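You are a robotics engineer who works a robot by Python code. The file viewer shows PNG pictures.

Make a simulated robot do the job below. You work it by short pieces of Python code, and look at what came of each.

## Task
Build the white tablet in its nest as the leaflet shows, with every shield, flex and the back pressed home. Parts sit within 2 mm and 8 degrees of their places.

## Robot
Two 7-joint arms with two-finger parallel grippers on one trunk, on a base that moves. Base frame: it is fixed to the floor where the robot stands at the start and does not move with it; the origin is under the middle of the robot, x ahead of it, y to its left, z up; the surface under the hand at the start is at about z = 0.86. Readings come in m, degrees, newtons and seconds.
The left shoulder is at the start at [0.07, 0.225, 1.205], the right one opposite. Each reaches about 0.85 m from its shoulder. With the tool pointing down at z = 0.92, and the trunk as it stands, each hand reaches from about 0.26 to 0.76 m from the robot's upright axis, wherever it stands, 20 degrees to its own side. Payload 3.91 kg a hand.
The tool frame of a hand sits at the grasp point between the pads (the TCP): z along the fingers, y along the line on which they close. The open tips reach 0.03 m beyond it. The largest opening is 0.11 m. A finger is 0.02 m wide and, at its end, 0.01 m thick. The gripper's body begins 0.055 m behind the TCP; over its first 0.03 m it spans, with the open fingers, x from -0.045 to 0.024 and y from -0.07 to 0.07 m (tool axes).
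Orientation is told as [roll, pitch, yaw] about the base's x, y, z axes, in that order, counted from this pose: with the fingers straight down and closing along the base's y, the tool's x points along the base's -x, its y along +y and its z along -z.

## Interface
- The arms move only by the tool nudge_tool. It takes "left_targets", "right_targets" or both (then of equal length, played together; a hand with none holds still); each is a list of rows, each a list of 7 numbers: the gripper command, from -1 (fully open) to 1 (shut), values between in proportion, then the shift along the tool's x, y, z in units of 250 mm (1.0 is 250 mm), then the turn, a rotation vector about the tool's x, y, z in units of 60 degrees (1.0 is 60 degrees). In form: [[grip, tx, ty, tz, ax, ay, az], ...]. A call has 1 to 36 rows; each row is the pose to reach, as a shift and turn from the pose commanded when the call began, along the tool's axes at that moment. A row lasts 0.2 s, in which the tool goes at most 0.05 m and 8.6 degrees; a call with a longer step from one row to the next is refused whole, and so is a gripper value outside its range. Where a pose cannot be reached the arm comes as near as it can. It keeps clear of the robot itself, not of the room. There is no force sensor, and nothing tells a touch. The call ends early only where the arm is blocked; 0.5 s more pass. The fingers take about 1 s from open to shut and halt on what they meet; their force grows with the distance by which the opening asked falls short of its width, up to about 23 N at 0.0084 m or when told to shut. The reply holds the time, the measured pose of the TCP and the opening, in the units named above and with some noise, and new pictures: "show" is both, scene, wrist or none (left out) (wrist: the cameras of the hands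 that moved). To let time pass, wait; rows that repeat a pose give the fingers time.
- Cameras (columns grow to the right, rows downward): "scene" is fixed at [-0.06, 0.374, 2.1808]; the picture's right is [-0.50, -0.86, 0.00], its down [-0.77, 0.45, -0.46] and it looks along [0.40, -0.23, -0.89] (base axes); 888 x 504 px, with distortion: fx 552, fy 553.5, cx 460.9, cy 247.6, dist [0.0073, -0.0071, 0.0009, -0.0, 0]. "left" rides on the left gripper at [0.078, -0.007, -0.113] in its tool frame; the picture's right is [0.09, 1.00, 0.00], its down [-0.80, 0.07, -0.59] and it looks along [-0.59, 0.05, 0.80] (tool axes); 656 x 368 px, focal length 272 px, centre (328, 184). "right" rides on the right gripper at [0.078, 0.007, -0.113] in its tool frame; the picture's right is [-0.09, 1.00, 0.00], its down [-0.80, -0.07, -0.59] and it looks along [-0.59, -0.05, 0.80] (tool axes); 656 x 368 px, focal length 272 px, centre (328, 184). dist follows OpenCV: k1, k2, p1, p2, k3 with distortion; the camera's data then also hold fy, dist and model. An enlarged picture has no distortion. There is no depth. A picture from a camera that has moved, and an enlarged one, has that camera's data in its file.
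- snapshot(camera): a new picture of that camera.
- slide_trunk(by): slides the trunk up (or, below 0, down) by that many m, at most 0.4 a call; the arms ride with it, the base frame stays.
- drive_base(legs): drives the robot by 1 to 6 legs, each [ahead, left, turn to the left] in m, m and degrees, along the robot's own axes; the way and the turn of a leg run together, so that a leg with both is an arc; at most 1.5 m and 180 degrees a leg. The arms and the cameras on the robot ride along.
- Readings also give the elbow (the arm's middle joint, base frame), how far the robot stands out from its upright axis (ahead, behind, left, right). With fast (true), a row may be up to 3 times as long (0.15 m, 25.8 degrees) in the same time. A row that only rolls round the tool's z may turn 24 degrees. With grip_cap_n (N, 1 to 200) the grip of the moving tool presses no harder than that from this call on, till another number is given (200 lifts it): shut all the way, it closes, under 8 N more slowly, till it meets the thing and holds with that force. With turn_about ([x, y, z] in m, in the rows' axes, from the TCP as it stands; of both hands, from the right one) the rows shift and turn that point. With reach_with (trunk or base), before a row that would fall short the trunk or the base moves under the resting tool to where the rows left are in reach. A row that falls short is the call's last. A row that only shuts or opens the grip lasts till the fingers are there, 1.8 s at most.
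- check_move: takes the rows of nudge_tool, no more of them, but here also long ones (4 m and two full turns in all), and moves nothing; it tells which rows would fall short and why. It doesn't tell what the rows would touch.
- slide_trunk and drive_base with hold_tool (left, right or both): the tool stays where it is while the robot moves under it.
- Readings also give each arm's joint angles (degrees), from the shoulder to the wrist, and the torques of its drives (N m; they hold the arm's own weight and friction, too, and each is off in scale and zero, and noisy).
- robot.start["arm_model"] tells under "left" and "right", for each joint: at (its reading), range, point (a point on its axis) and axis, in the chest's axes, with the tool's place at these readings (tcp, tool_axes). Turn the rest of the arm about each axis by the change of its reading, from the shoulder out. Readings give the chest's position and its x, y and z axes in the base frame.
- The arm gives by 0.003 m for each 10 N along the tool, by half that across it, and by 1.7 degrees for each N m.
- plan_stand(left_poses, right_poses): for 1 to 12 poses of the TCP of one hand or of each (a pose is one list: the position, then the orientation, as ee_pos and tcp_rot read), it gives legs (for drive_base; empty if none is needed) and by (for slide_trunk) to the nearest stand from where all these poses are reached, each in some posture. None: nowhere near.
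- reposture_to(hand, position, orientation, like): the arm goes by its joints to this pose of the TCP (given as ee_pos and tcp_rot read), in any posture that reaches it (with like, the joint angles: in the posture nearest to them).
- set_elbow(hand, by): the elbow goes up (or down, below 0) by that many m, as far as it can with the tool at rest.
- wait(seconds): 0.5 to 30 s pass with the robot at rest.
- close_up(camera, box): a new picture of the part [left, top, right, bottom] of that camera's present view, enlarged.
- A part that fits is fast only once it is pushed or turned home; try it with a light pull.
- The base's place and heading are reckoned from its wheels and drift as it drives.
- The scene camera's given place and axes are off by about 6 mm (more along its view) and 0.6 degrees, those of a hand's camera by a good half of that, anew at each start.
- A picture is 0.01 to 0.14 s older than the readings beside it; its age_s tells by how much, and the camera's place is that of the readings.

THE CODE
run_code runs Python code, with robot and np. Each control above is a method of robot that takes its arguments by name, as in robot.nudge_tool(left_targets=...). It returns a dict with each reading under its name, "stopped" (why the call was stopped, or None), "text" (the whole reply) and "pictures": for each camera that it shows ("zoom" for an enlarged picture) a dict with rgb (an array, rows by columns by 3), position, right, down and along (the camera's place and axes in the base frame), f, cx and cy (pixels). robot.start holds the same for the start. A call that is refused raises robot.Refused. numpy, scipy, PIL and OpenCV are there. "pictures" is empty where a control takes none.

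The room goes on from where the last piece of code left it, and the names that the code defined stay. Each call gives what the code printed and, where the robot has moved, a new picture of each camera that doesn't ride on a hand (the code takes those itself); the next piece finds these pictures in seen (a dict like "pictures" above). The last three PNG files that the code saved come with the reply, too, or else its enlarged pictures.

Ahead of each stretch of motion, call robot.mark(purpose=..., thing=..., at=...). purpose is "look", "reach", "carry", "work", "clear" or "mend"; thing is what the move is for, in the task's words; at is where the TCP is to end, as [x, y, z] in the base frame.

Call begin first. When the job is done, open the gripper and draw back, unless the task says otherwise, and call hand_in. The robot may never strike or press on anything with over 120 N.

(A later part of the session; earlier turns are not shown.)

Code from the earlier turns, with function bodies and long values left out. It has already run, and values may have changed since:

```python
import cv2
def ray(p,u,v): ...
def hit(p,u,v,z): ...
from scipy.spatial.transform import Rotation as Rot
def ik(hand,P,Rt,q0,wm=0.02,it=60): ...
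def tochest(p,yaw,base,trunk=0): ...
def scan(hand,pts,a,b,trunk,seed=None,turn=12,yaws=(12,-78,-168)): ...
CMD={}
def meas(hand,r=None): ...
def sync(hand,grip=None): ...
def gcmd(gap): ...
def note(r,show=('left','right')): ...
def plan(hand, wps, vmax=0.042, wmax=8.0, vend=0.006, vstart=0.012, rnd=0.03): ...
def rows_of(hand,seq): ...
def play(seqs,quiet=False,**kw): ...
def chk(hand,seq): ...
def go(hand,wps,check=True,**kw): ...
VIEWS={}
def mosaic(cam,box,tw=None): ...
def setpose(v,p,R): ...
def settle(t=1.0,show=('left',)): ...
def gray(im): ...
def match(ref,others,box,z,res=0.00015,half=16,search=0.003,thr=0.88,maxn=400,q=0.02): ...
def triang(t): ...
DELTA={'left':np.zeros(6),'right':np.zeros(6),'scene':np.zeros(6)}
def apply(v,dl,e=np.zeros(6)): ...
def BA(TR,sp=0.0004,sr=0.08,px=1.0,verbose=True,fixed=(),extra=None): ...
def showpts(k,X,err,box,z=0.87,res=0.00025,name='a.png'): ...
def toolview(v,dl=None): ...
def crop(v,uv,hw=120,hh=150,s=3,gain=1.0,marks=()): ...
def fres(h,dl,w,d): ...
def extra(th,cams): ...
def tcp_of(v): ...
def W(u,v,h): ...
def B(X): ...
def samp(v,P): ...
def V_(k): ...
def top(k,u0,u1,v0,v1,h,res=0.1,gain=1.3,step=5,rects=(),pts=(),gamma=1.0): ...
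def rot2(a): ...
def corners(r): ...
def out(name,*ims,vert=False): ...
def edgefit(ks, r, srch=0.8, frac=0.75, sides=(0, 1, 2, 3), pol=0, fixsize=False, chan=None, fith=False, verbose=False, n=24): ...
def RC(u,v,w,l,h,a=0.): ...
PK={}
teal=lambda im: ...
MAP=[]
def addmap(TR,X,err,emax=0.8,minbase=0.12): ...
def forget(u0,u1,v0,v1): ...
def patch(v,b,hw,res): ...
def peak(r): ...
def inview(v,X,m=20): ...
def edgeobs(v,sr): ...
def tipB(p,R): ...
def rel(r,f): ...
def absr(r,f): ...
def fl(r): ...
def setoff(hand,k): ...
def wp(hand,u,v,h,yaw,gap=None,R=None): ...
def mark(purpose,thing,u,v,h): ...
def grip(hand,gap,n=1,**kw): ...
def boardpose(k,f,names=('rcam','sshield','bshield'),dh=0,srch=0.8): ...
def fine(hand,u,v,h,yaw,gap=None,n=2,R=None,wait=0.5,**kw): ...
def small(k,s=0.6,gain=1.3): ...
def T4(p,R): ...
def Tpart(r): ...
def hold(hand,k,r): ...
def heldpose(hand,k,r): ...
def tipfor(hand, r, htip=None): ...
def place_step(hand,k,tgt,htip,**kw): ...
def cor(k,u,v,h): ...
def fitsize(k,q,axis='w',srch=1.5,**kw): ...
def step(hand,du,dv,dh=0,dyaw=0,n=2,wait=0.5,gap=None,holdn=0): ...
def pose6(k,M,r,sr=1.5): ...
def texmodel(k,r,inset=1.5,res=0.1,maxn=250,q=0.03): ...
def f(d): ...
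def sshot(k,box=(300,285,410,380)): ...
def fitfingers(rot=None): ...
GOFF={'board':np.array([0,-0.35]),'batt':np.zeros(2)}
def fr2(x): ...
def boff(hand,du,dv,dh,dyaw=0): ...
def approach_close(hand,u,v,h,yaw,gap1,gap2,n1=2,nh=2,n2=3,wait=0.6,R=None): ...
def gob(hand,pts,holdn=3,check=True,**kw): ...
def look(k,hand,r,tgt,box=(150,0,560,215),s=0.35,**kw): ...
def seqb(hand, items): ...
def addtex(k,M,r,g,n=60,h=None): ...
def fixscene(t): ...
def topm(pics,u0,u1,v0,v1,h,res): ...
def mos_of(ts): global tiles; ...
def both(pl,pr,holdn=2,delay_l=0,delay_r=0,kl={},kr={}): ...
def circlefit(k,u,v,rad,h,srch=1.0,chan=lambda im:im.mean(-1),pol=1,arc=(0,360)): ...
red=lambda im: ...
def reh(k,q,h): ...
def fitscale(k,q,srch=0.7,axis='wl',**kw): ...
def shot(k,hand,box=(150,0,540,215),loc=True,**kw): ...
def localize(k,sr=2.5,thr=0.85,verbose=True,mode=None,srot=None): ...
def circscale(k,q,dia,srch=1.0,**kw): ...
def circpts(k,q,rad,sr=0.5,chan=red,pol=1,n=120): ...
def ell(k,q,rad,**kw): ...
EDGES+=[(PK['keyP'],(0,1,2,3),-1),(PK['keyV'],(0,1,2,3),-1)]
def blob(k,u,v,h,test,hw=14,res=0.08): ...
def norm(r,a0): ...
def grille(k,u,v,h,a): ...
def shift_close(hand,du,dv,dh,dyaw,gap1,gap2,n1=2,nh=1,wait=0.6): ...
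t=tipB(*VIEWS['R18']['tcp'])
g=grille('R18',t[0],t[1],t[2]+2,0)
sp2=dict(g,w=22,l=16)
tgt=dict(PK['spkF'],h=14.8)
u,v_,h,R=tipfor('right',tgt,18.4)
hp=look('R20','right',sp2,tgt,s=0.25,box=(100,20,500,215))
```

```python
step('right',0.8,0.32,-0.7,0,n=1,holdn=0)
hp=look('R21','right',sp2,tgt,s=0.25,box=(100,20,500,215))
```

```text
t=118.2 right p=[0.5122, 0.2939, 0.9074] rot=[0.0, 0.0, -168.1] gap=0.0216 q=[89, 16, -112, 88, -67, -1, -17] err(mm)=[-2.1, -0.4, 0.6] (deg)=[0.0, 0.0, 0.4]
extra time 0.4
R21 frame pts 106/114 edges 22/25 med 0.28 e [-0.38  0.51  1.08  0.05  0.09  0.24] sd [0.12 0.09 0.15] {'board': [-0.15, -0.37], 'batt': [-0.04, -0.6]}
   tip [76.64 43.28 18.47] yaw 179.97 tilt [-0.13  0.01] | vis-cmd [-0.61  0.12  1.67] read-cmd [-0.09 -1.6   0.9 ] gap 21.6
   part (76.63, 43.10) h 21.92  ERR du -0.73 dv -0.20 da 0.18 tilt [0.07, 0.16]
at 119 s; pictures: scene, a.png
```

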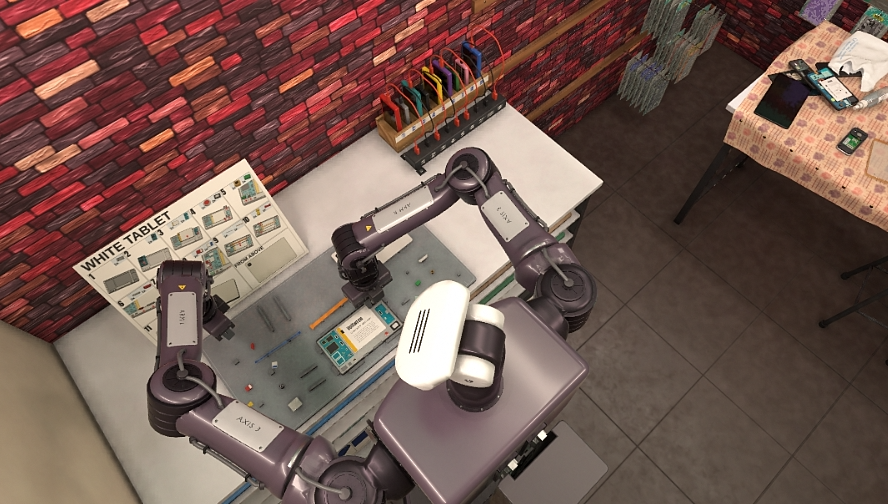

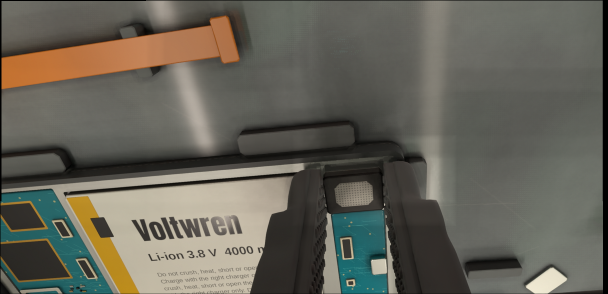

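```python
def servo(k,hand,r,tgt,tol=0.3,htip=None,maxit=3,box=(150,0,560,215),hp=None,fit=None,s=0.25):
    for i in range(maxit):
        du,dv,da=tgt['u']-hp['u'],tgt['v']-hp['v'],tgt['a']-hp['a']
        h=tipB(*VIEWS[LASTV[hand]]['tcp'])[2];dh=0 if htip is None else htip-h
        if max(abs(du),abs(dv))<tol and abs(dh)<0.8: return hp,True
        step(hand,du*0.95,dv*0.95,dh if abs(dh)>0.25 else 0,da if abs(da)>0.5 else 0,n=1)
        LASTV[hand]=k+'abcdefg'[i];hp=look(LASTV[hand],hand,r,tgt,s=s,box=box)
    return hp,max(abs(tgt['u']-hp['u']),abs(tgt['v']-hp['v']))<tol
LASTV={'right':'R21','left':'L27'}
hp,ok=servo('R22','right',sp2,tgt,0.33,18.2,2,(100,20,500,215),hp)
if ok:
    grip('right',27.5);settle(0.5,());shot('R23','right',(100,20,500,215))
    q=grille('R23',77.4,43.3,15,0);print(q)
    out('a',top('R23',58,100,26,60,12.15,0.05,rects=[PK['spkF'],dict(q,col=(0,255,0,200))],gain=1.8))
```

```text
t=119.1 right p=[0.5127, 0.293, 0.9088] rot=[0.0, 0.0, -168.1] gap=0.0216 q=[89, 16, -112, 88, -67, -1, -17] err(mm)=[-1.9, -0.7, 2.3] (deg)=[0.0, 0.0, 0.4]
extra time 0.2
R22a frame pts 108/113 edges 23/24 med 0.21 e [1.49 1.01 0.25 0.07 0.07 0.26] sd [0.11 0.08 0.14] {'board': [-0.14, -0.38], 'batt': [-0.05, -0.56]}
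   tip [77.27 43.21 17.68] yaw -179.97 tilt [-0.14 -0.14] | vis-cmd [-0.67 -0.06  1.15] read-cmd [ 0.37 -2.14  2.17] gap 21.6
   part (77.27, 43.04) h 21.12  ERR du -0.09 dv -0.26 da 0.24 tilt [0.08, 0.31]
t=120.2 right p=[0.5131, 0.2931, 0.909] rot=[0.0, 0.0, -168.1] gap=0.0278 q=[89, 16, -112, 88, -67, -1, -17] err(mm)=[-1.5, -0.6, 2.5] (deg)=[0.0, 0.0, 0.4]
R23 frame pts 107/113 edges 22/23 med 0.23 e [ 0.65 -0.39  0.34  0.04  0.08  0.17] sd [0.11 0.08 0.14] {'board': [-0.16, -0.37], 'batt': [-0.05, -0.56]}
   tip [77.2  43.69 18.02] yaw -179.99 tilt [-0.11 -0.12] | vis-cmd [-0.76  0.41  1.48] read-cmd [ 0.28 -1.61  2.47] gap 27.8
{'u': 77.32, 'v': 43.45, 'w': 14.07, 'l': 10.04, 'a': 0.23, 'h': 15.23, 'q': '0.00/[24, 24, 24, 24]'}
at 121 s; pictures: scene, a.png
```

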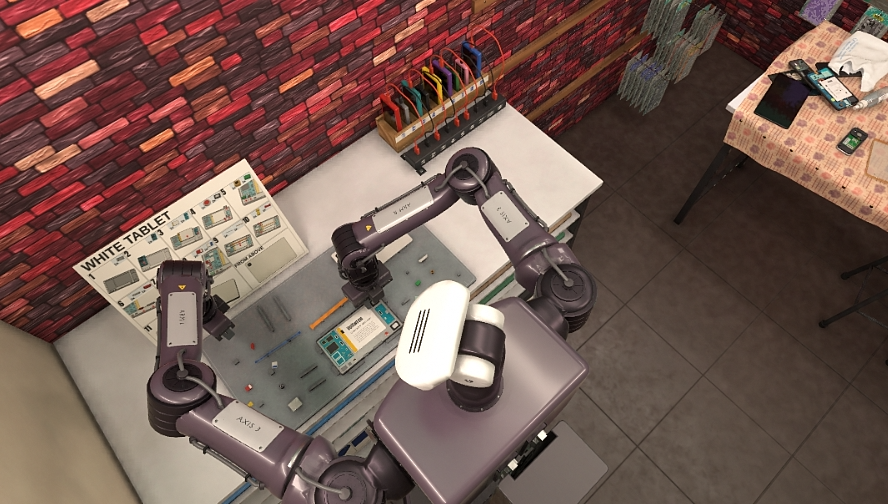

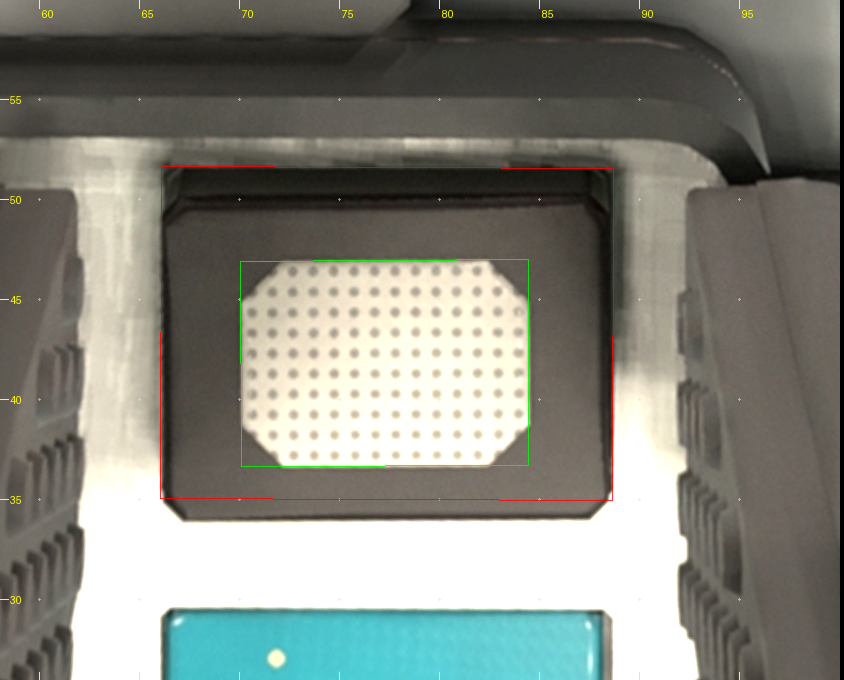

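```python
# register the static right-side pictures to R2 by the second speaker's grille and the gold part
def shiftview(k,d):
    v=VIEWS[k];v['e']=v.get('e',np.zeros(6))+np.r_[W(*d)-W(0,0,0),0,0,0];setpose(v,*apply(v,DELTA[v['cam']],v['e']));v['tcp']=tcp_of(v)
gref=dict(u=241.66,v=-42.25,h=18.4)
for k,g0 in (('R9',reh('R9',RC(242.25,-42.58,14.05,10.06,18.4,-0.45),17.0)),('R17',RC(242.56,-42.04,14.05,10.06,17.37,-0.6))):
    g_=fitscale(k,g0,pol=1,frac=0.55,srch=0.4);print(k,g_);shiftview(k,[gref[a]-g_[a] for a in 'uvh'])
gold=lambda im:im[...,0]-im[...,2]
fc=edgefit(['R2','R9','R17'],RC(240,8,4,4,17.8,0),pol=-1,chan=gold,srch=1.0,fith=True,frac=0.6);print(fc)
for k in ('R2','R9','R17','S0'): print(k,edgefit(k,fc,pol=-1,chan=gold,frac=0.6),edgefit(k,dict(fc,w=7,l=7),pol=1,chan=gold,frac=0.6))
grn=lambda im:im[...,1]-im[...,0]
gp=edgefit(['R2','S0'],RC(191.5,8.2,14,9,17.5,4),pol=1,chan=grn,srch=1.5,sides=[(0,1,2),(1,2)],fixsize=True,fith=True);print(gp)
out('a',*[top(k,230,250,-2,18,fc['h'],0.04,rects=[fc,dict(fc,w=7,l=7)],step=2) for k in ('R2','R9','R17')])
out('b',*[top(k,178,205,-2,18,gp['h'],0.05,rects=[gp],step=2) for k in ('R2','R17','S0')])
```

```text
R9 {'u': 241.75, 'v': -43.38, 'w': 14.05, 'l': 10.06, 'a': -0.46, 'h': 16.94, 'q': '0.00/[24, 24, 24, 24]'}
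R17 {'u': 242.56, 'v': -42.04, 'w': 14.07, 'l': 10.04, 'a': -0.61, 'h': 17.37, 'q': '0.00/[24, 24, 24, 24]'}
{'u': 239.72, 'v': 7.85, 'w': 3.87, 'l': 3.92, 'a': -4.58, 'h': 17.87, 'q': '0.03/[72, 71, 48, 53]'}
R2 {'u': 239.82, 'v': 7.76, 'w': 3.55, 'l': 3.73, 'a': -3.54, 'h': 17.87, 'q': '0.01/[24, 24, 24, 17]'} {'u': 239.59, 'v': 7.65, 'w': 6.55, 'l': 6.66, 'a': -3.14, 'h': 17.87, 'q': '0.03/[16, 19, 23, 23]'}
R9 {'u': 239.7, 'v': 7.84, 'w': 3.92, 'l': 3.92, 'a': -4.67, 'h': 17.87, 'q': '0.00/[24, 24, 24, 24]'} {'u': 239.77, 'v': 7.72, 'w': 6.72, 'l': 6.39, 'a': -3.5, 'h': 17.87, 'q': '0.02/[23, 24, 24, 24]'}
R17 {'u': 239.76, 'v': 7.86, 'w': 3.93, 'l': 3.94, 'a': -4.8, 'h': 17.87, 'q': '0.00/[24, 24, 24, 24]'} {'u': 239.78, 'v': 7.96, 'w': 6.81, 'l': 6.93, 'a': -3.93, 'h': 17.87, 'q': '0.02/[24, 24, 24, 24]'}
S0 {'u': 239.14, 'v': 8.1, 'w': 3.85, 'l': 4.04, 'a': -3.01, 'h': 17.87, 'q': '0.10/[11, 14, 15, 15]'} {'u': 238.98, 'v': 7.97, 'w': 7.04, 'l': 6.93, 'a': -3.18, 'h': 17.87, 'q': '0.09/[16, 14, 17, 13]'}
{'u': 190.99, 'v': 7.67, 'w': 14.0, 'l': 9.0, 'a': 4.94, 'h': 19.57, 'q': '0.06/[15, 38, 47, 0]'}
at 121 s; pictures: a.png, b.png
```

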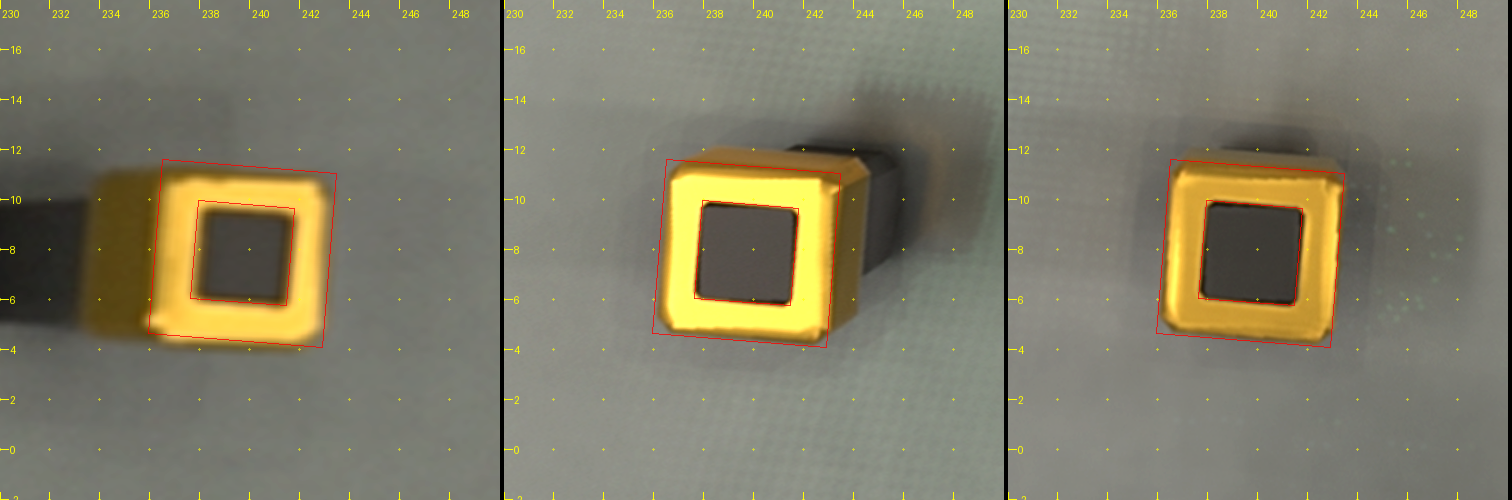

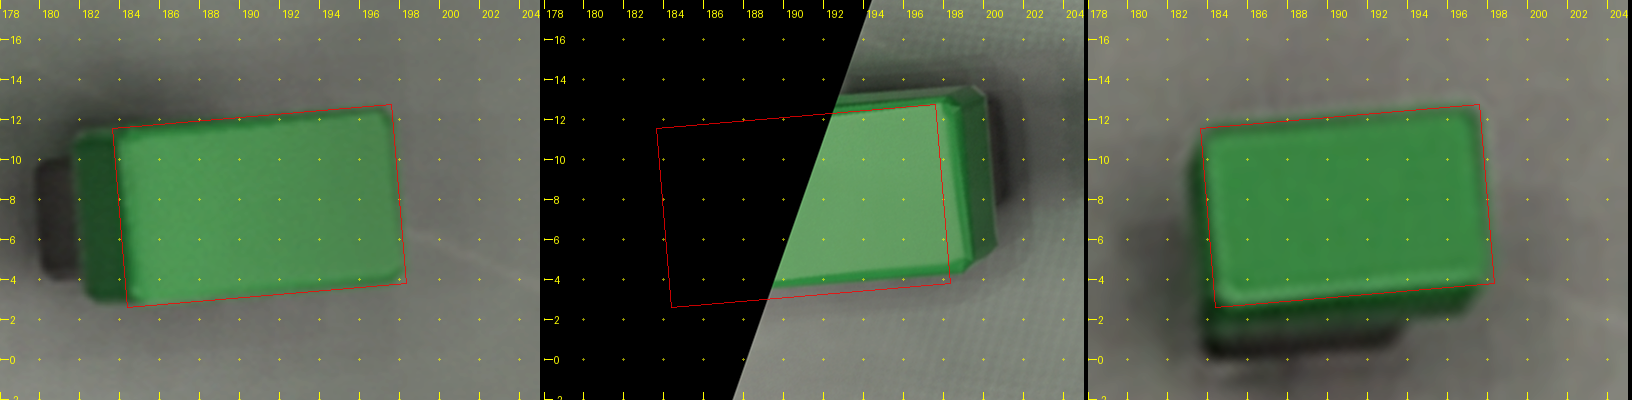

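```python
def grow(ref,others,u0,u1,v0,v1,h,g='static',res=0.00012,emax=1.0,**kw):
    C=W(np.array([u0,u0,u1,u1]),np.array([v0,v1,v0,v1]),0);bx=(C[:,0].min(),C[:,0].max(),C[:,1].min(),C[:,1].max());n=0
    for t in match(ref,others,bx,0.86+h/1000,res=res,search=0.003,thr=0.88,q=0.004,**kw):
        Xw,e=triang(t);b=B(Xw)
        ds=np.array([(Xw-VIEWS[k]['position'])/np.linalg.norm(Xw-VIEWS[k]['position']) for k in t])
        if e<emax and u0<b[0]<u1 and v0<b[1]<v1 and 7<b[2]<21 and np.linalg.norm(ds[:,None]-ds[None],axis=2).max()>0.15: MAP.append(dict(b=b,refs=list(t),g=g));n+=1
    return n
print(grow('R2',['R9','R17','R3'],150,270,-60,70,17),grow('R17',['R9'],170,300,-80,30,15))
forget(228,256,-54,-30)
boff('right',-0.6,-0.3,0.2,0.3)
mark('reach','gold camera',239.9,10.3,16.2)
gob('right',[(80,43,38,180,22),(236,11,38,175.3,15),(239.95,10.35,17.5,175.3,15)],rnd=0.012,vend=0.003,vstart=0.008,holdn=1)
settle(0.5,())
shot('R24','right',(130,0,470,215));t=tipB(*VIEWS['R24']['tcp'])
def fcfit(k,u,v,h,a):
    q=norm(blob(k,u,v,h,lambda im:(im[...,0]-im[...,2])>35,hw=7,res=0.05),a)
    q=edgefit(k,RC(q['u'],q['v']-0.6,3.93,3.93,h,a),pol=-1,chan=gold,frac=0.6,srch=0.8)
    return edgefit(k,q,pol=-1,chan=gold,frac=0.6,srch=0.4)
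q=fcfit('R24',239.8,7.9,17.87,-4.7);print(q,fitscale('R24',dict(q,w=3.93,l=3.935),pol=-1,chan=gold,frac=0.6,srch=0.4))
out('a',small('R24',0.5,1.1))
```

```text
31 47
t=123.9 right p=[0.5143, 0.1284, 0.9066] rot=[-0.1, -0.1, -172.7] gap=0.0151 q=[92, 45, -117, 106, -65, -6, -26] err(mm)=[-2.1, 0.5, -0.7] (deg)=[0.09, 0.11, 0.3]
R24 static pts 4/7 edges 0/0 med 1.31 e [0.44 1.06 0.15 0.01 0.   0.  ] sd [0.24 0.09 0.41] {}
   tip [239.32   9.82  17.07] yaw 175.23 tilt [-0.15 -0.15] | vis-cmd [-1.14 -0.76 -0.23] read-cmd [-0.88 -2.3  -0.4 ] gap 15.1
{'u': 239.68, 'v': 7.73, 'w': 3.89, 'l': 3.9, 'a': -4.45, 'h': 17.87, 'q': '0.00/[24, 24, 24, 24]'} {'u': 239.61, 'v': 7.05, 'w': 3.93, 'l': 3.94, 'a': -4.43, 'h': 16.64, 'q': '0.00/[24, 24, 24, 24]'}
at 124 s; pictures: scene, a.png
```

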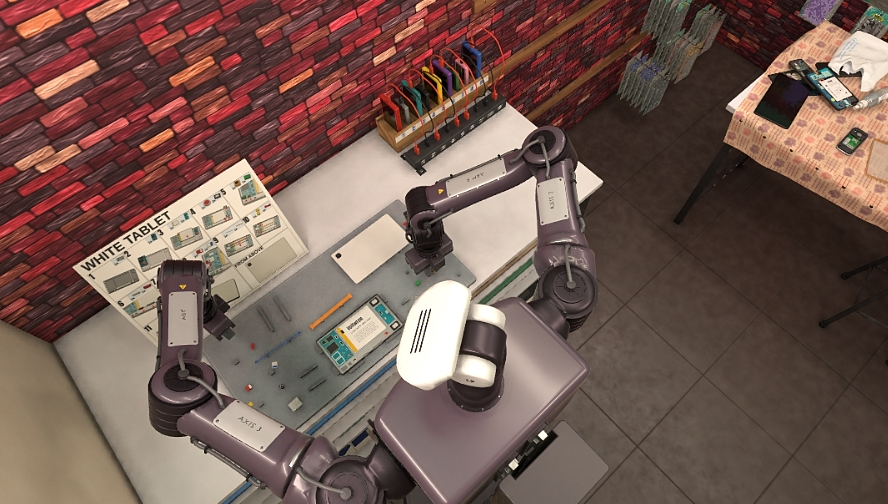

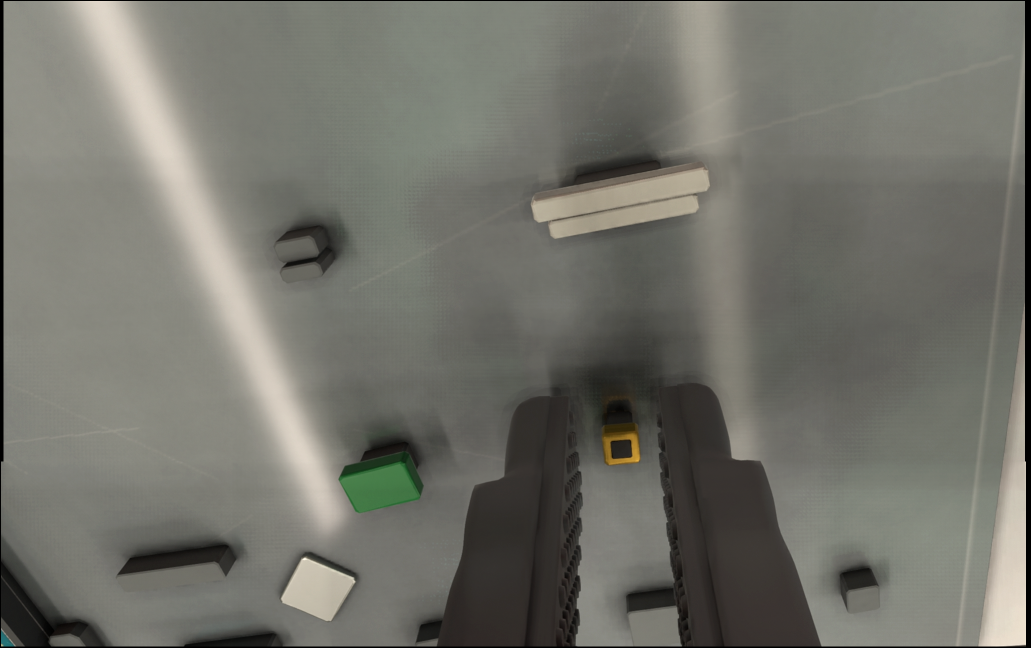

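```python
ss=norm(blob('R2',165,-21.5,9.8,lambda im:im.mean(-1)>170,hw=14),45);print(ss)
ss=edgefit(['R2','R3','R4'],ss,pol=1,fith=True,srch=1.0);print(ss)
for k in ('R2','R3','R12','R24','S0'): print(k,edgefit(k,ss,pol=1,srch=1.0))
out('a',*[top(k,150,180,-36,-6,ss['h'],0.06,rects=[ss],gain=1) for k in ('R2','R3','R24')])
out('b',*[top(k,228,268,42,62,18,0.04,gain=1.1,step=2) for k in ('R2','R24','S0')],vert=True)
```

```text
{'u': 163.64, 'v': -21.6, 'w': 15.37, 'l': 12.36, 'a': 47.25, 'h': 9.8}
{'u': 164.3, 'v': -21.78, 'w': 15.54, 'l': 12.13, 'a': 47.52, 'h': 8.66, 'q': '0.04/[62, 72, 56, 72]'}
R2 {'u': 164.16, 'v': -21.65, 'w': 15.57, 'l': 12.62, 'a': 47.2, 'h': 8.66, 'q': '0.02/[24, 24, 15, 24]'}
R3 {'u': 164.35, 'v': -21.77, 'w': 15.53, 'l': 12.08, 'a': 47.36, 'h': 8.66, 'q': '0.04/[24, 24, 24, 24]'}
R12 {'u': 164.84, 'v': -21.26, 'w': 15.71, 'l': 12.59, 'a': 47.64, 'h': 8.66, 'q': '0.02/[20, 8, 15, 24]'}
R24 {'u': 164.42, 'v': -21.21, 'w': 15.44, 'l': 12.69, 'a': 47.73, 'h': 8.66, 'q': '0.04/[19, 17, 24, 24]'}
S0 {'u': 163.58, 'v': -21.49, 'w': 15.57, 'l': 12.6, 'a': 47.33, 'h': 8.66, 'q': '0.02/[24, 24, 21, 24]'}
at 124 s; pictures: a.png, b.png
```

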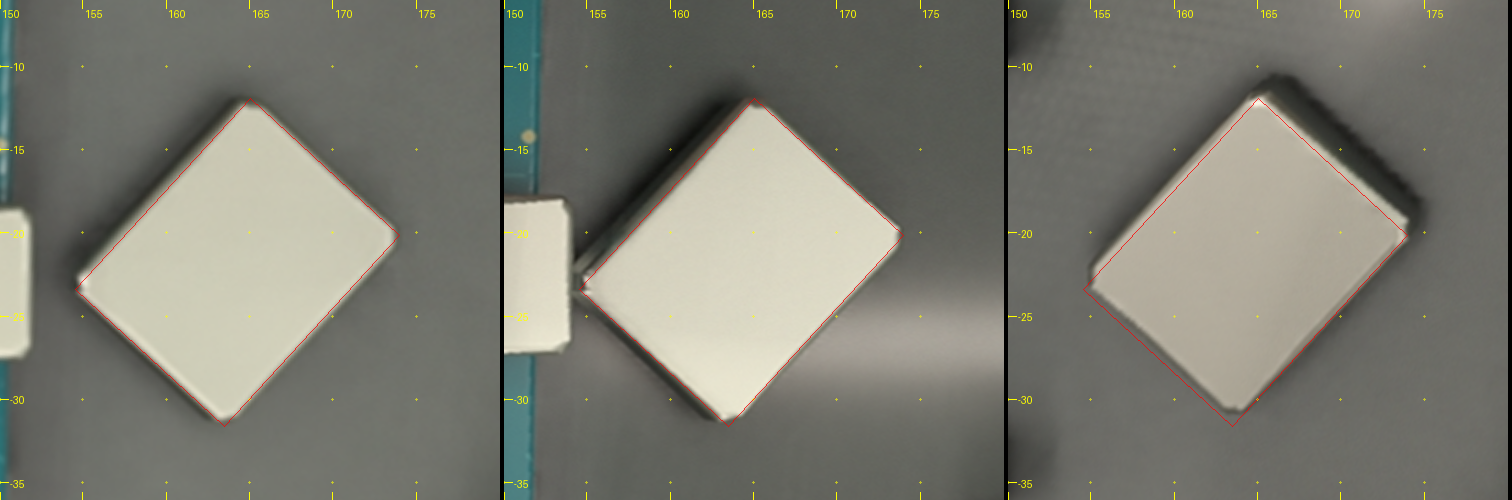

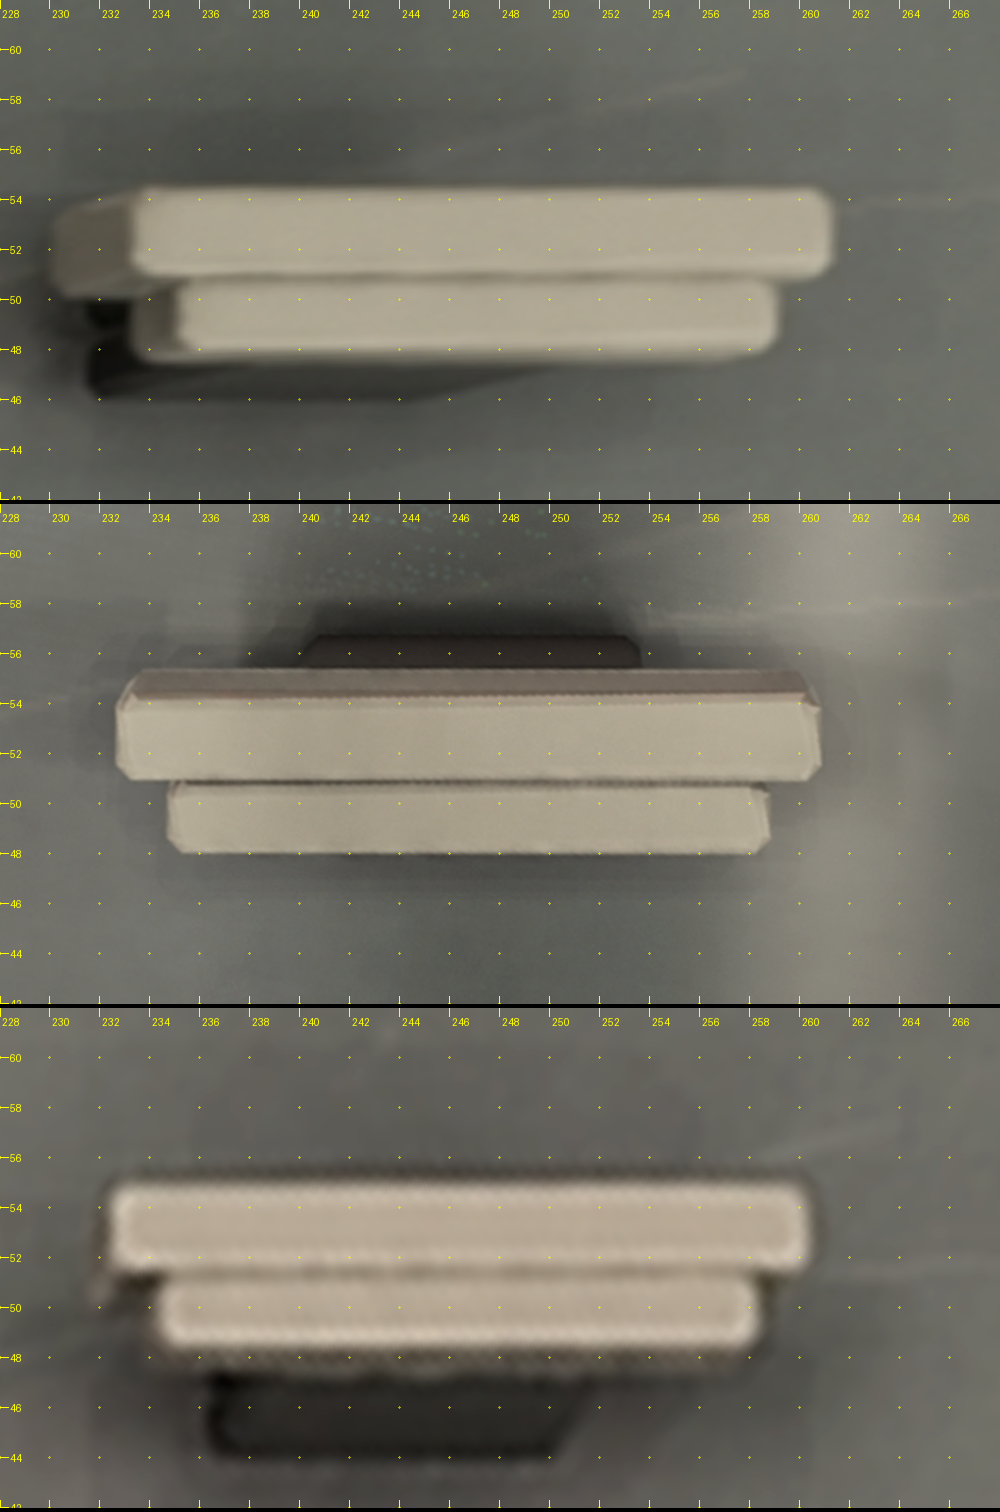

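```python
shiftview('R24',[0.05,0.38,0.7])
print(grow('R24',['R2'],150,270,-60,70,17))
shift_close('right',0.5,0,-1.8,0,12,4.4,n1=1,nh=1)
v=shot('R25','right',(130,0,470,215),loc=False)
def relloc(k,ref,avoid,h=12,hw=110):
    # locate picture k against the earlier picture ref from (nearly) the same place
    global MAP
    keep=MAP;t=tipB(*VIEWS[ref]['tcp']);vr=VIEWS[ref];A=gray(vr['rgb']);c=cv2.goodFeaturesToTrack(A,500,0.004,14,blockSize=9)[:,0];M=[]
    tv=toolview(vr)
    for uv in c:
        d=ray(tv,*uv);x=tv['position']+d*(0.03-tv['position'][2])/d[2]
        if abs(x[1])<vr['gap']/2+0.014+max(0,-x[0])*0.55 and x[0]<0.016: continue
        if x[0]<-0.045 or vr['rgb'][int(uv[1]),int(uv[0])].max()==0: continue
        M.append(dict(b=B(hit(vr,uv[0]+0.5,uv[1]+0.5,0.86+h/1000)),refs=[ref],g='static'))
    MAP=M
    try: localize(k,mode='static')
    finally: MAP=keep
relloc('R25','R24',None,h=14)
t=tipB(*VIEWS['R25']['tcp'])
q=fcfit('R25',t[0],t[1]-2.4,17.87,-4.7);print(q,fitscale('R25',dict(q,w=3.91,l=3.915),pol=-1,chan=gold,frac=0.6,srch=0.4))
out('a',small('R25',0.5,1.1),top('R25',230,250,-2,18,17.87,0.04,rects=[dict(q,w=7,l=7)],step=2))
```

```text
6
t=126.3 right p=[0.5146, 0.1267, 0.9066] rot=[-0.1, -0.2, -172.7] gap=0.0064 q=[92, 45, -117, 106, -65, -6, -26] err(mm)=[-1.9, -0.7, 1.1] (deg)=[0.07, 0.21, 0.3]
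R25 static pts 42/42 edges 0/0 med 0.23 e [ 0.44 -0.36  1.69  0.05  0.01  0.07] sd [0.05 0.04 0.09] {}
   tip [240.34  10.14  16.77] yaw 175.23 tilt [-0.16 -0.27] | vis-cmd [-0.62 -0.38  1.27] read-cmd [ 0.31 -2.04  1.1 ] gap 6.4
{'u': 239.94, 'v': 5.75, 'w': 3.96, 'l': 3.5, 'a': -3.67, 'h': 17.87, 'q': '0.01/[0, 24, 8, 23]'} {'u': 239.46, 'v': 1.81, 'w': 4.16, 'l': 3.68, 'a': -4.03, 'h': 10.92, 'q': '0.01/[0, 24, 8, 23]'}
at 126 s; pictures: scene, a.png
```

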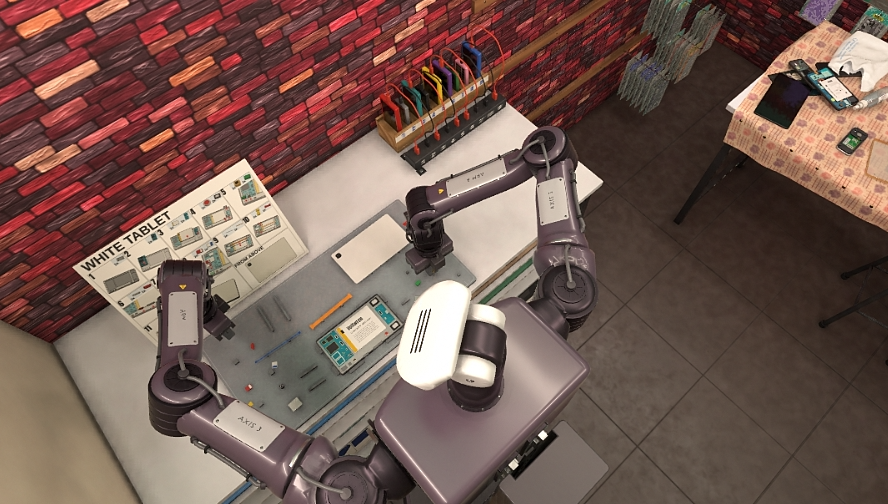

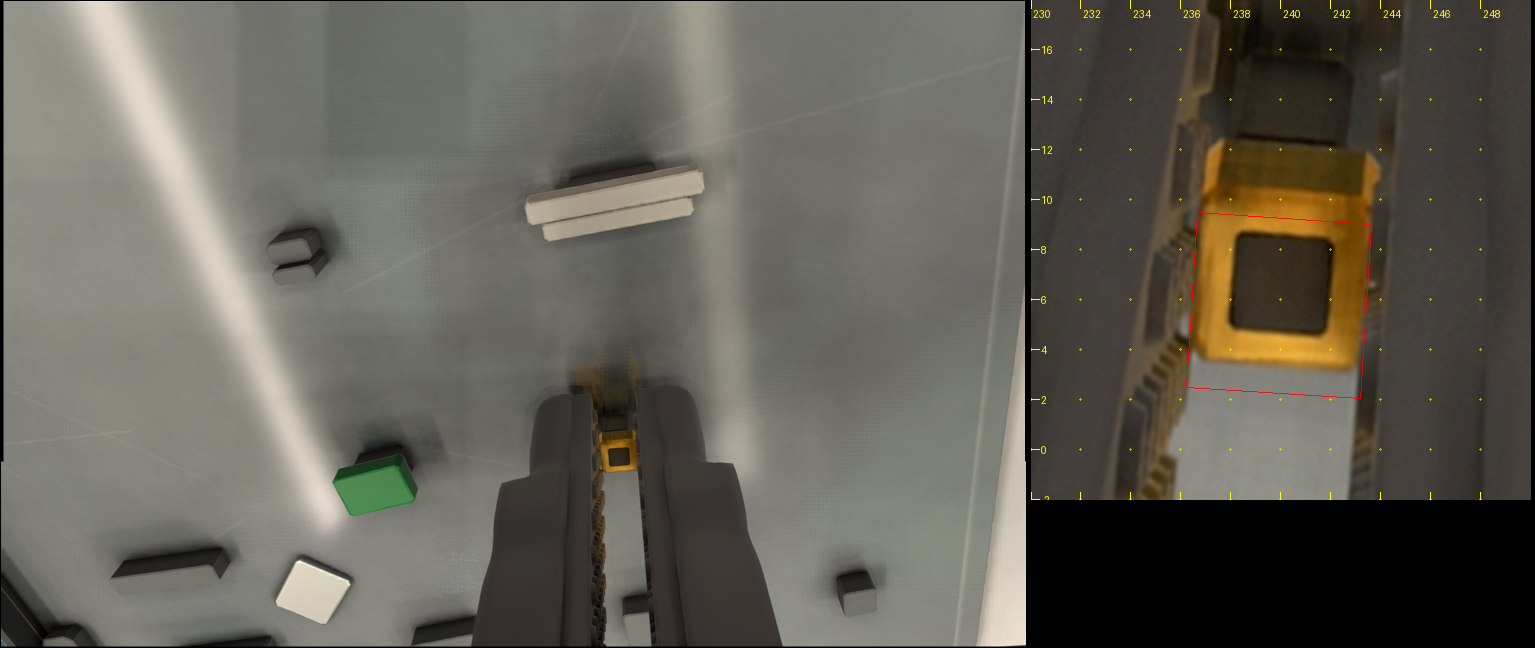

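```python
q=edgefit('R25',RC(240.05,6.6,3.93,3.93,17.87,-4.5),pol=-1,chan=gold,frac=0.6,srch=0.5);print(q)
q24=edgefit('R24',RC(239.75,8.0,3.93,3.93,17.87,-4.5),pol=-1,chan=gold,frac=0.6,srch=0.5);print(q24)
for k,qq in (('R24',q24),('R25',q)): print(edgefit(k,qq,pol=-1,chan=lambda im:im[...,0],frac=0.6,srch=0.4),edgefit(k,qq,pol=-1,chan=lambda im:np.log(im[...,0]+5)*40,frac=0.6,srch=0.4))
out('a',*[top(k,233,247,0,20,17.87,0.02,step=2,gain=1.8,gamma=0.8) for k in ('R24','R25')])
```

```text
{'u': 240.01, 'v': 6.65, 'w': 3.97, 'l': 3.97, 'a': -4.52, 'h': 17.87, 'q': '0.00/[24, 24, 24, 24]'}
{'u': 239.69, 'v': 7.72, 'w': 3.91, 'l': 3.92, 'a': -4.45, 'h': 17.87, 'q': '0.00/[24, 24, 24, 24]'}
{'u': 239.69, 'v': 7.73, 'w': 3.95, 'l': 3.96, 'a': -4.58, 'h': 17.87, 'q': '0.01/[24, 24, 24, 24]'} {'u': 239.69, 'v': 7.73, 'w': 3.88, 'l': 3.87, 'a': -4.75, 'h': 17.87, 'q': '0.01/[24, 24, 24, 24]'}
{'u': 240.01, 'v': 6.65, 'w': 4.0, 'l': 4.0, 'a': -4.68, 'h': 17.87, 'q': '0.00/[24, 24, 24, 24]'} {'u': 240.02, 'v': 6.65, 'w': 3.94, 'l': 3.91, 'a': -4.75, 'h': 17.87, 'q': '0.00/[24, 24, 24, 24]'}
at 126 s; pictures: a.png
```

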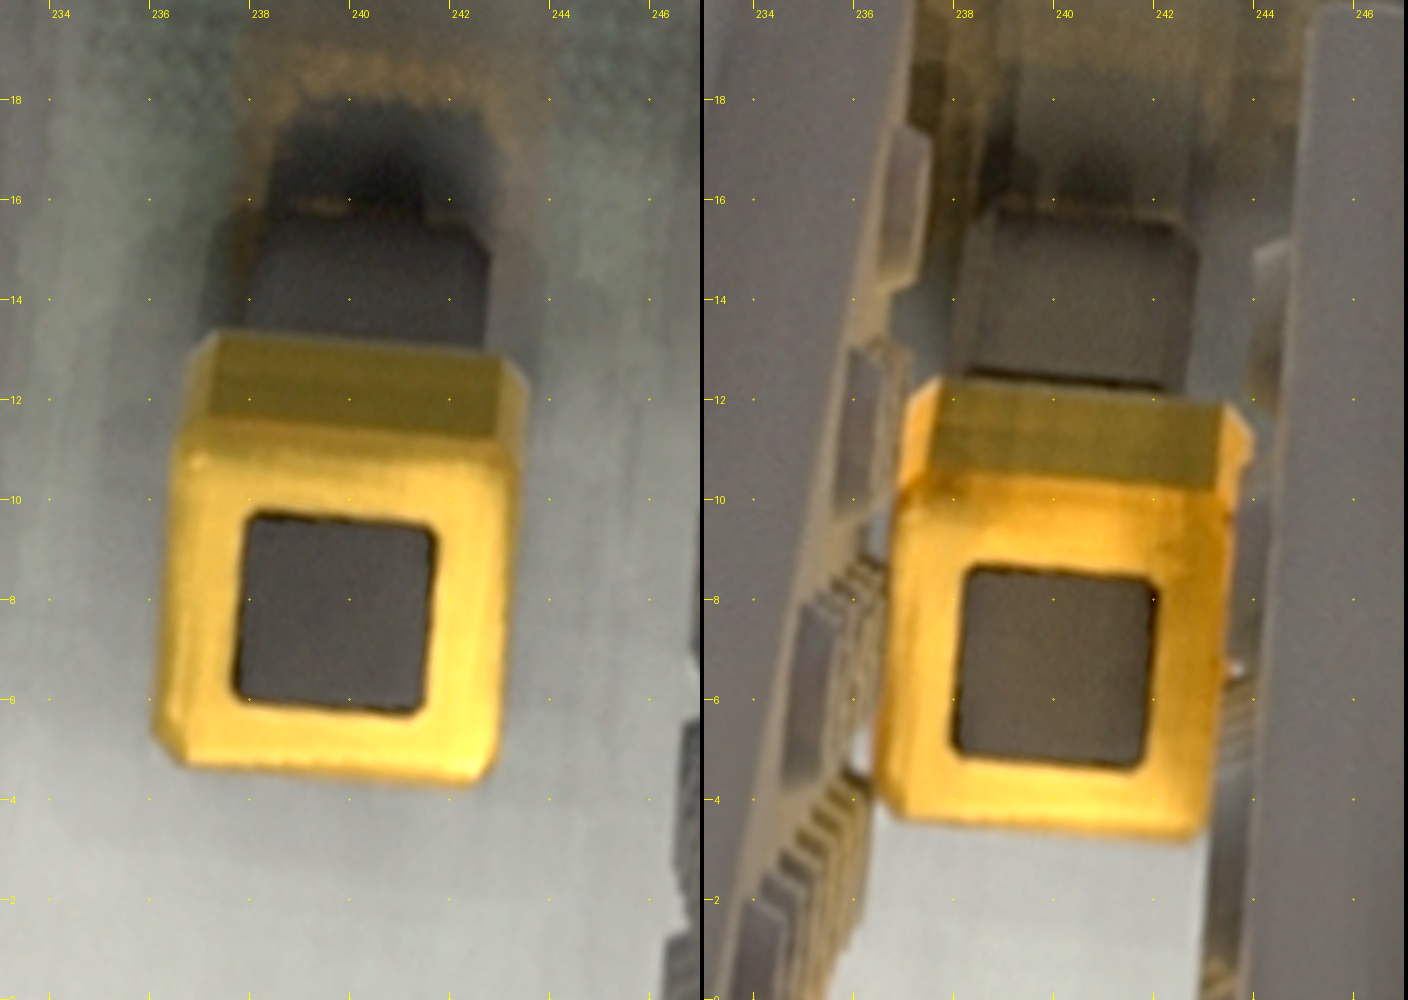

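```python
fcp=dict(reh('R25',q,19.7),w=7,l=7,a=-4.6);print(fcp);hold('right','R25',fcp)
forget(232,248,0,16)
EDGES[:]=[e for e in EDGES if e[0] is not PK['fcam']]
boff('right',0.2,0.2,1.0,0.3)
tgt=dict(PK['fcam'],h=14.2,a=-0.14);u,v_,h,R=tipfor('right',tgt,15)
mark('carry','gold camera',u,v_,14)
gob('right',[(239,10,34,175.3),(u+4,v_+1,34,180),(u,v_,15.3,179.8)],rnd=0.012,vend=0.003,vstart=0.005,vmax=0.038,holdn=2)
settle(0.6,())
LASTV['right']='R26';hp=look('R26','right',fcp,tgt,s=0.5,box=(180,0,560,215))
print(edgefit('R26',dict(hp,w=3.93,l=3.93),pol=-1,chan=gold,frac=0.6,srch=0.5))
```

```text
{'u': np.float64(240.14), 'v': np.float64(7.69), 'w': 7, 'l': 7, 'a': -4.6, 'h': 19.7, 'q': '0.00/[24, 24, 24, 24]'}
in tool [-2.47 -0.   27.08]
t=129.4 right p=[0.4014, 0.4143, 0.908] rot=[0.3, -0.1, -168.6] gap=0.0064 q=[85, -7, -108, 82, -72, -3, 0] err(mm)=[-1.3, 0.4, 3.7] (deg)=[-0.31, 0.04, -0.1]
R26 frame pts 144/151 edges 41/43 med 0.33 e [-0.79  0.17  0.22  0.04  0.06  0.21] sd [0.07 0.05 0.08] {'board': [-0.08, -0.55], 'batt': [0.63, -0.49]}
   tip [-64.33 -43.04  16.73] yaw 179.59 tilt [ 0.2  -0.23] | vis-cmd [-1.61 -1.83  2.43] read-cmd [-0.74 -1.11  3.7 ] gap 6.3
   part (-64.36, -45.50) h 19.66  ERR du -1.73 dv -2.15 da -0.10 tilt [-0.36, -0.04]
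{'u': -64.36, 'v': -45.49, 'w': 3.92, 'l': 3.94, 'a': -0.9, 'h': 19.66, 'q': '0.00/[24, 24, 24, 24]', 'tilt': [-0.36, -0.04]}
at 130 s; pictures: scene, a.png
```

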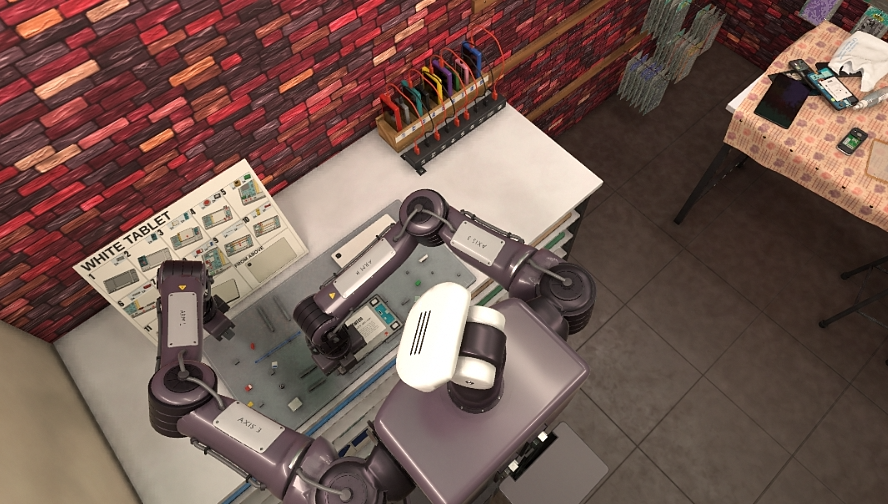

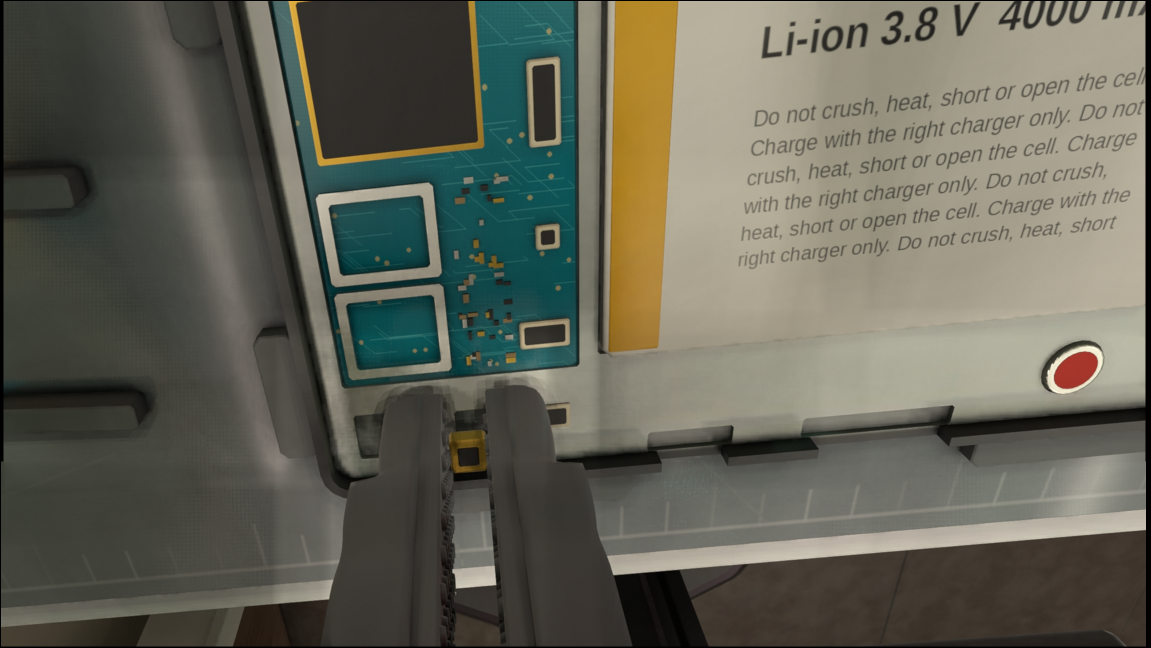

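```python
GOFF['batt']=np.array([0.5,-0.5]);GOFF['board']=np.array([-0.1,-0.5])
def rel_seq(hand,items):
    c=CMD[hand];return [(c['p']+W(du,dv,dh)-W(0,0,0),c['R'],c['g'] if g is None else gcmd(g/1000)) for du,dv,dh,g in items]
play({'right':rel_seq('right',[(0,0,3.2,None),(1.4,2.4,3.2,None),(1.4,2.4,1.5,None),(1.4,2.4,-0.2,None)])});settle(0.5,())
LASTV['right']='R27';hp=look('R27','right',fcp,tgt,s=0.3,box=(180,0,560,215))
```

```text
t=131.9 right p=[0.4034, 0.4136, 0.9043] rot=[0.2, 0.0, -168.6] gap=0.0064 q=[84, -6, -108, 82, -72, -4, 0] err(mm)=[-2.0, 0.6, 0.2] (deg)=[-0.2, -0.04, -0.1]
R27 frame pts 153/163 edges 40/41 med 0.35 e [-0.28 -0.38  0.47  0.07  0.06  0.28] sd [0.07 0.05 0.08] {'board': [-0.06, -0.56], 'batt': [0.68, -0.5]}
   tip [-61.61 -40.62  12.74] yaw 179.59 tilt [ 0.13 -0.04] | vis-cmd [-0.26 -1.9  -1.36] read-cmd [-0.87 -2.35 -1.2 ] gap 6.4
   part (-61.64, -43.09) h 15.66  ERR du 0.99 dv 0.26 da -0.09 tilt [-0.29, -0.23]
at 133 s; pictures: scene, a.png
```

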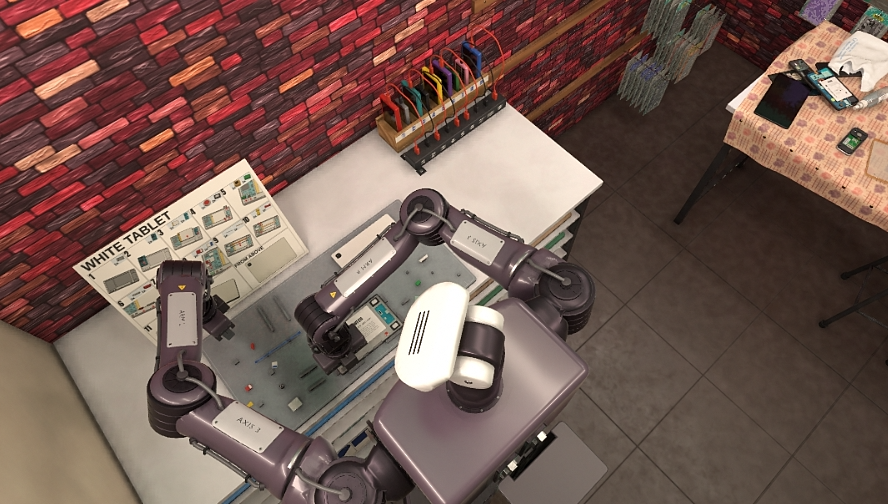

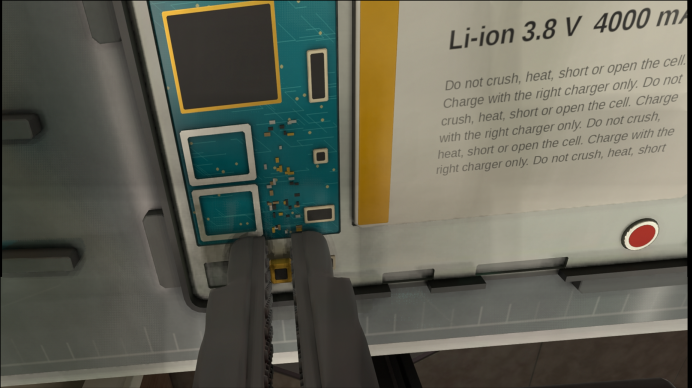

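```python
GOFF['batt']=np.array([0.65,-0.5])
hp,ok=servo('R28','right',fcp,tgt,0.3,13.6,3,(180,0,560,215),hp)
print(edgefit(LASTV['right'],dict(hp,w=3.93,l=3.93),pol=-1,chan=gold,frac=0.6,srch=0.5),ok)
```

```text
t=133.1 right p=[0.4036, 0.4147, 0.9049] rot=[0.2, 0.0, -168.6] gap=0.0064 q=[84, -6, -108, 83, -72, -4, 0] err(mm)=[-1.3, 0.8, -0.1] (deg)=[-0.2, -0.04, -0.1]
extra time 0.5
R28a frame pts 160/167 edges 40/42 med 0.34 e [ 0.54 -0.1   0.08  0.09  0.04  0.25] sd [0.07 0.05 0.08] {'board': [-0.05, -0.56], 'batt': [0.65, -0.49]}
   tip [-62.6  -40.94  14.04] yaw 179.59 tilt [ 0.1  -0.16] | vis-cmd [-0.29 -1.91 -0.92] read-cmd [-1.04 -1.05 -0.16] gap 6.4
   part (-62.62, -43.40) h 16.97  ERR du 0.01 dv -0.05 da -0.09 tilt [-0.26, -0.11]
{'u': -62.63, 'v': -43.39, 'w': 3.93, 'l': 3.94, 'a': -0.6, 'h': 16.97, 'q': '0.01/[24, 24, 24, 24]', 'tilt': [-0.26, -0.11]} True
at 134 s; pictures: scene, a.png
```

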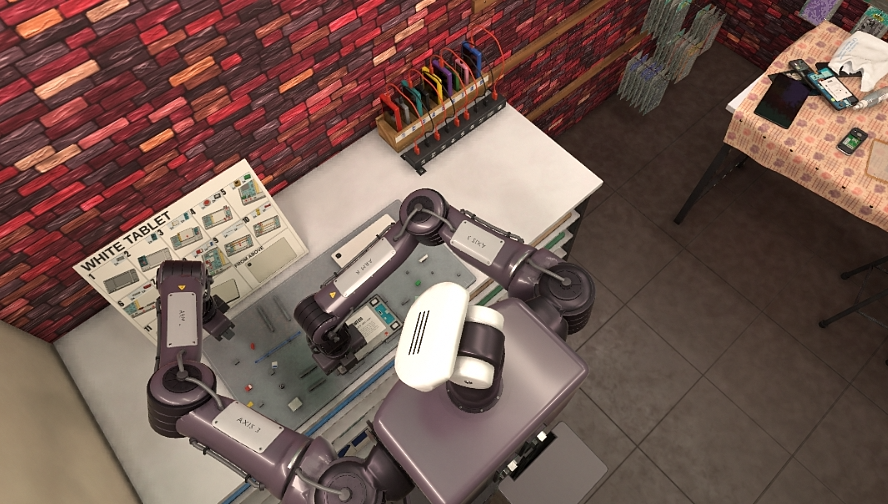

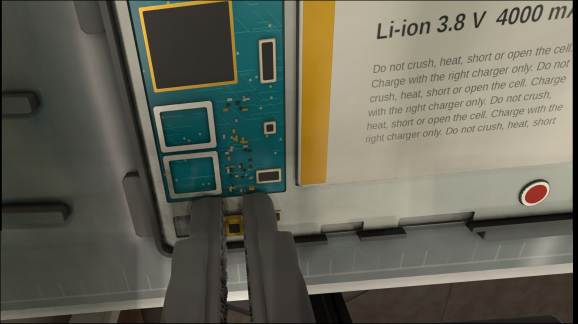

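```python
grip('right',12.5);settle(0.5,());shot('R29','right',(180,0,560,215))
q=edgefit('R29',RC(-62.63,-43.35,3.93,3.93,14.3,0),pol=-1,chan=gold,frac=0.6,srch=0.7);print(q)
out('a',top('R29',-72,-53,-53,-34,12.15,0.03,rects=[PK['fcam'],dict(q,col=(0,255,0,200))],gain=1.8,step=2))
```

```text
t=134.6 right p=[0.404, 0.4152, 0.9051] rot=[0.3, -0.1, -168.6] gap=0.0129 q=[84, -6, -108, 82, -72, -3, 0] err(mm)=[-0.9, 1.3, 0.1] (deg)=[-0.31, 0.04, -0.1]
R29 frame pts 155/163 edges 41/42 med 0.35 e [ 0.51 -0.01  0.09  0.08  0.04  0.25] sd [0.07 0.05 0.08] {'board': [-0.05, -0.54], 'batt': [0.65, -0.48]}
   tip [-62.93 -40.49  14.31] yaw 179.60 tilt [ 0.16 -0.21] | vis-cmd [-0.65 -1.43 -0.65] read-cmd [-1.46 -0.65  0.14] gap 12.9
{'u': -62.93, 'v': -43.51, 'w': 3.93, 'l': 4.04, 'a': 1.84, 'h': 14.3, 'q': '0.02/[24, 23, 17, 23]'}
at 135 s; pictures: scene, a.png
```

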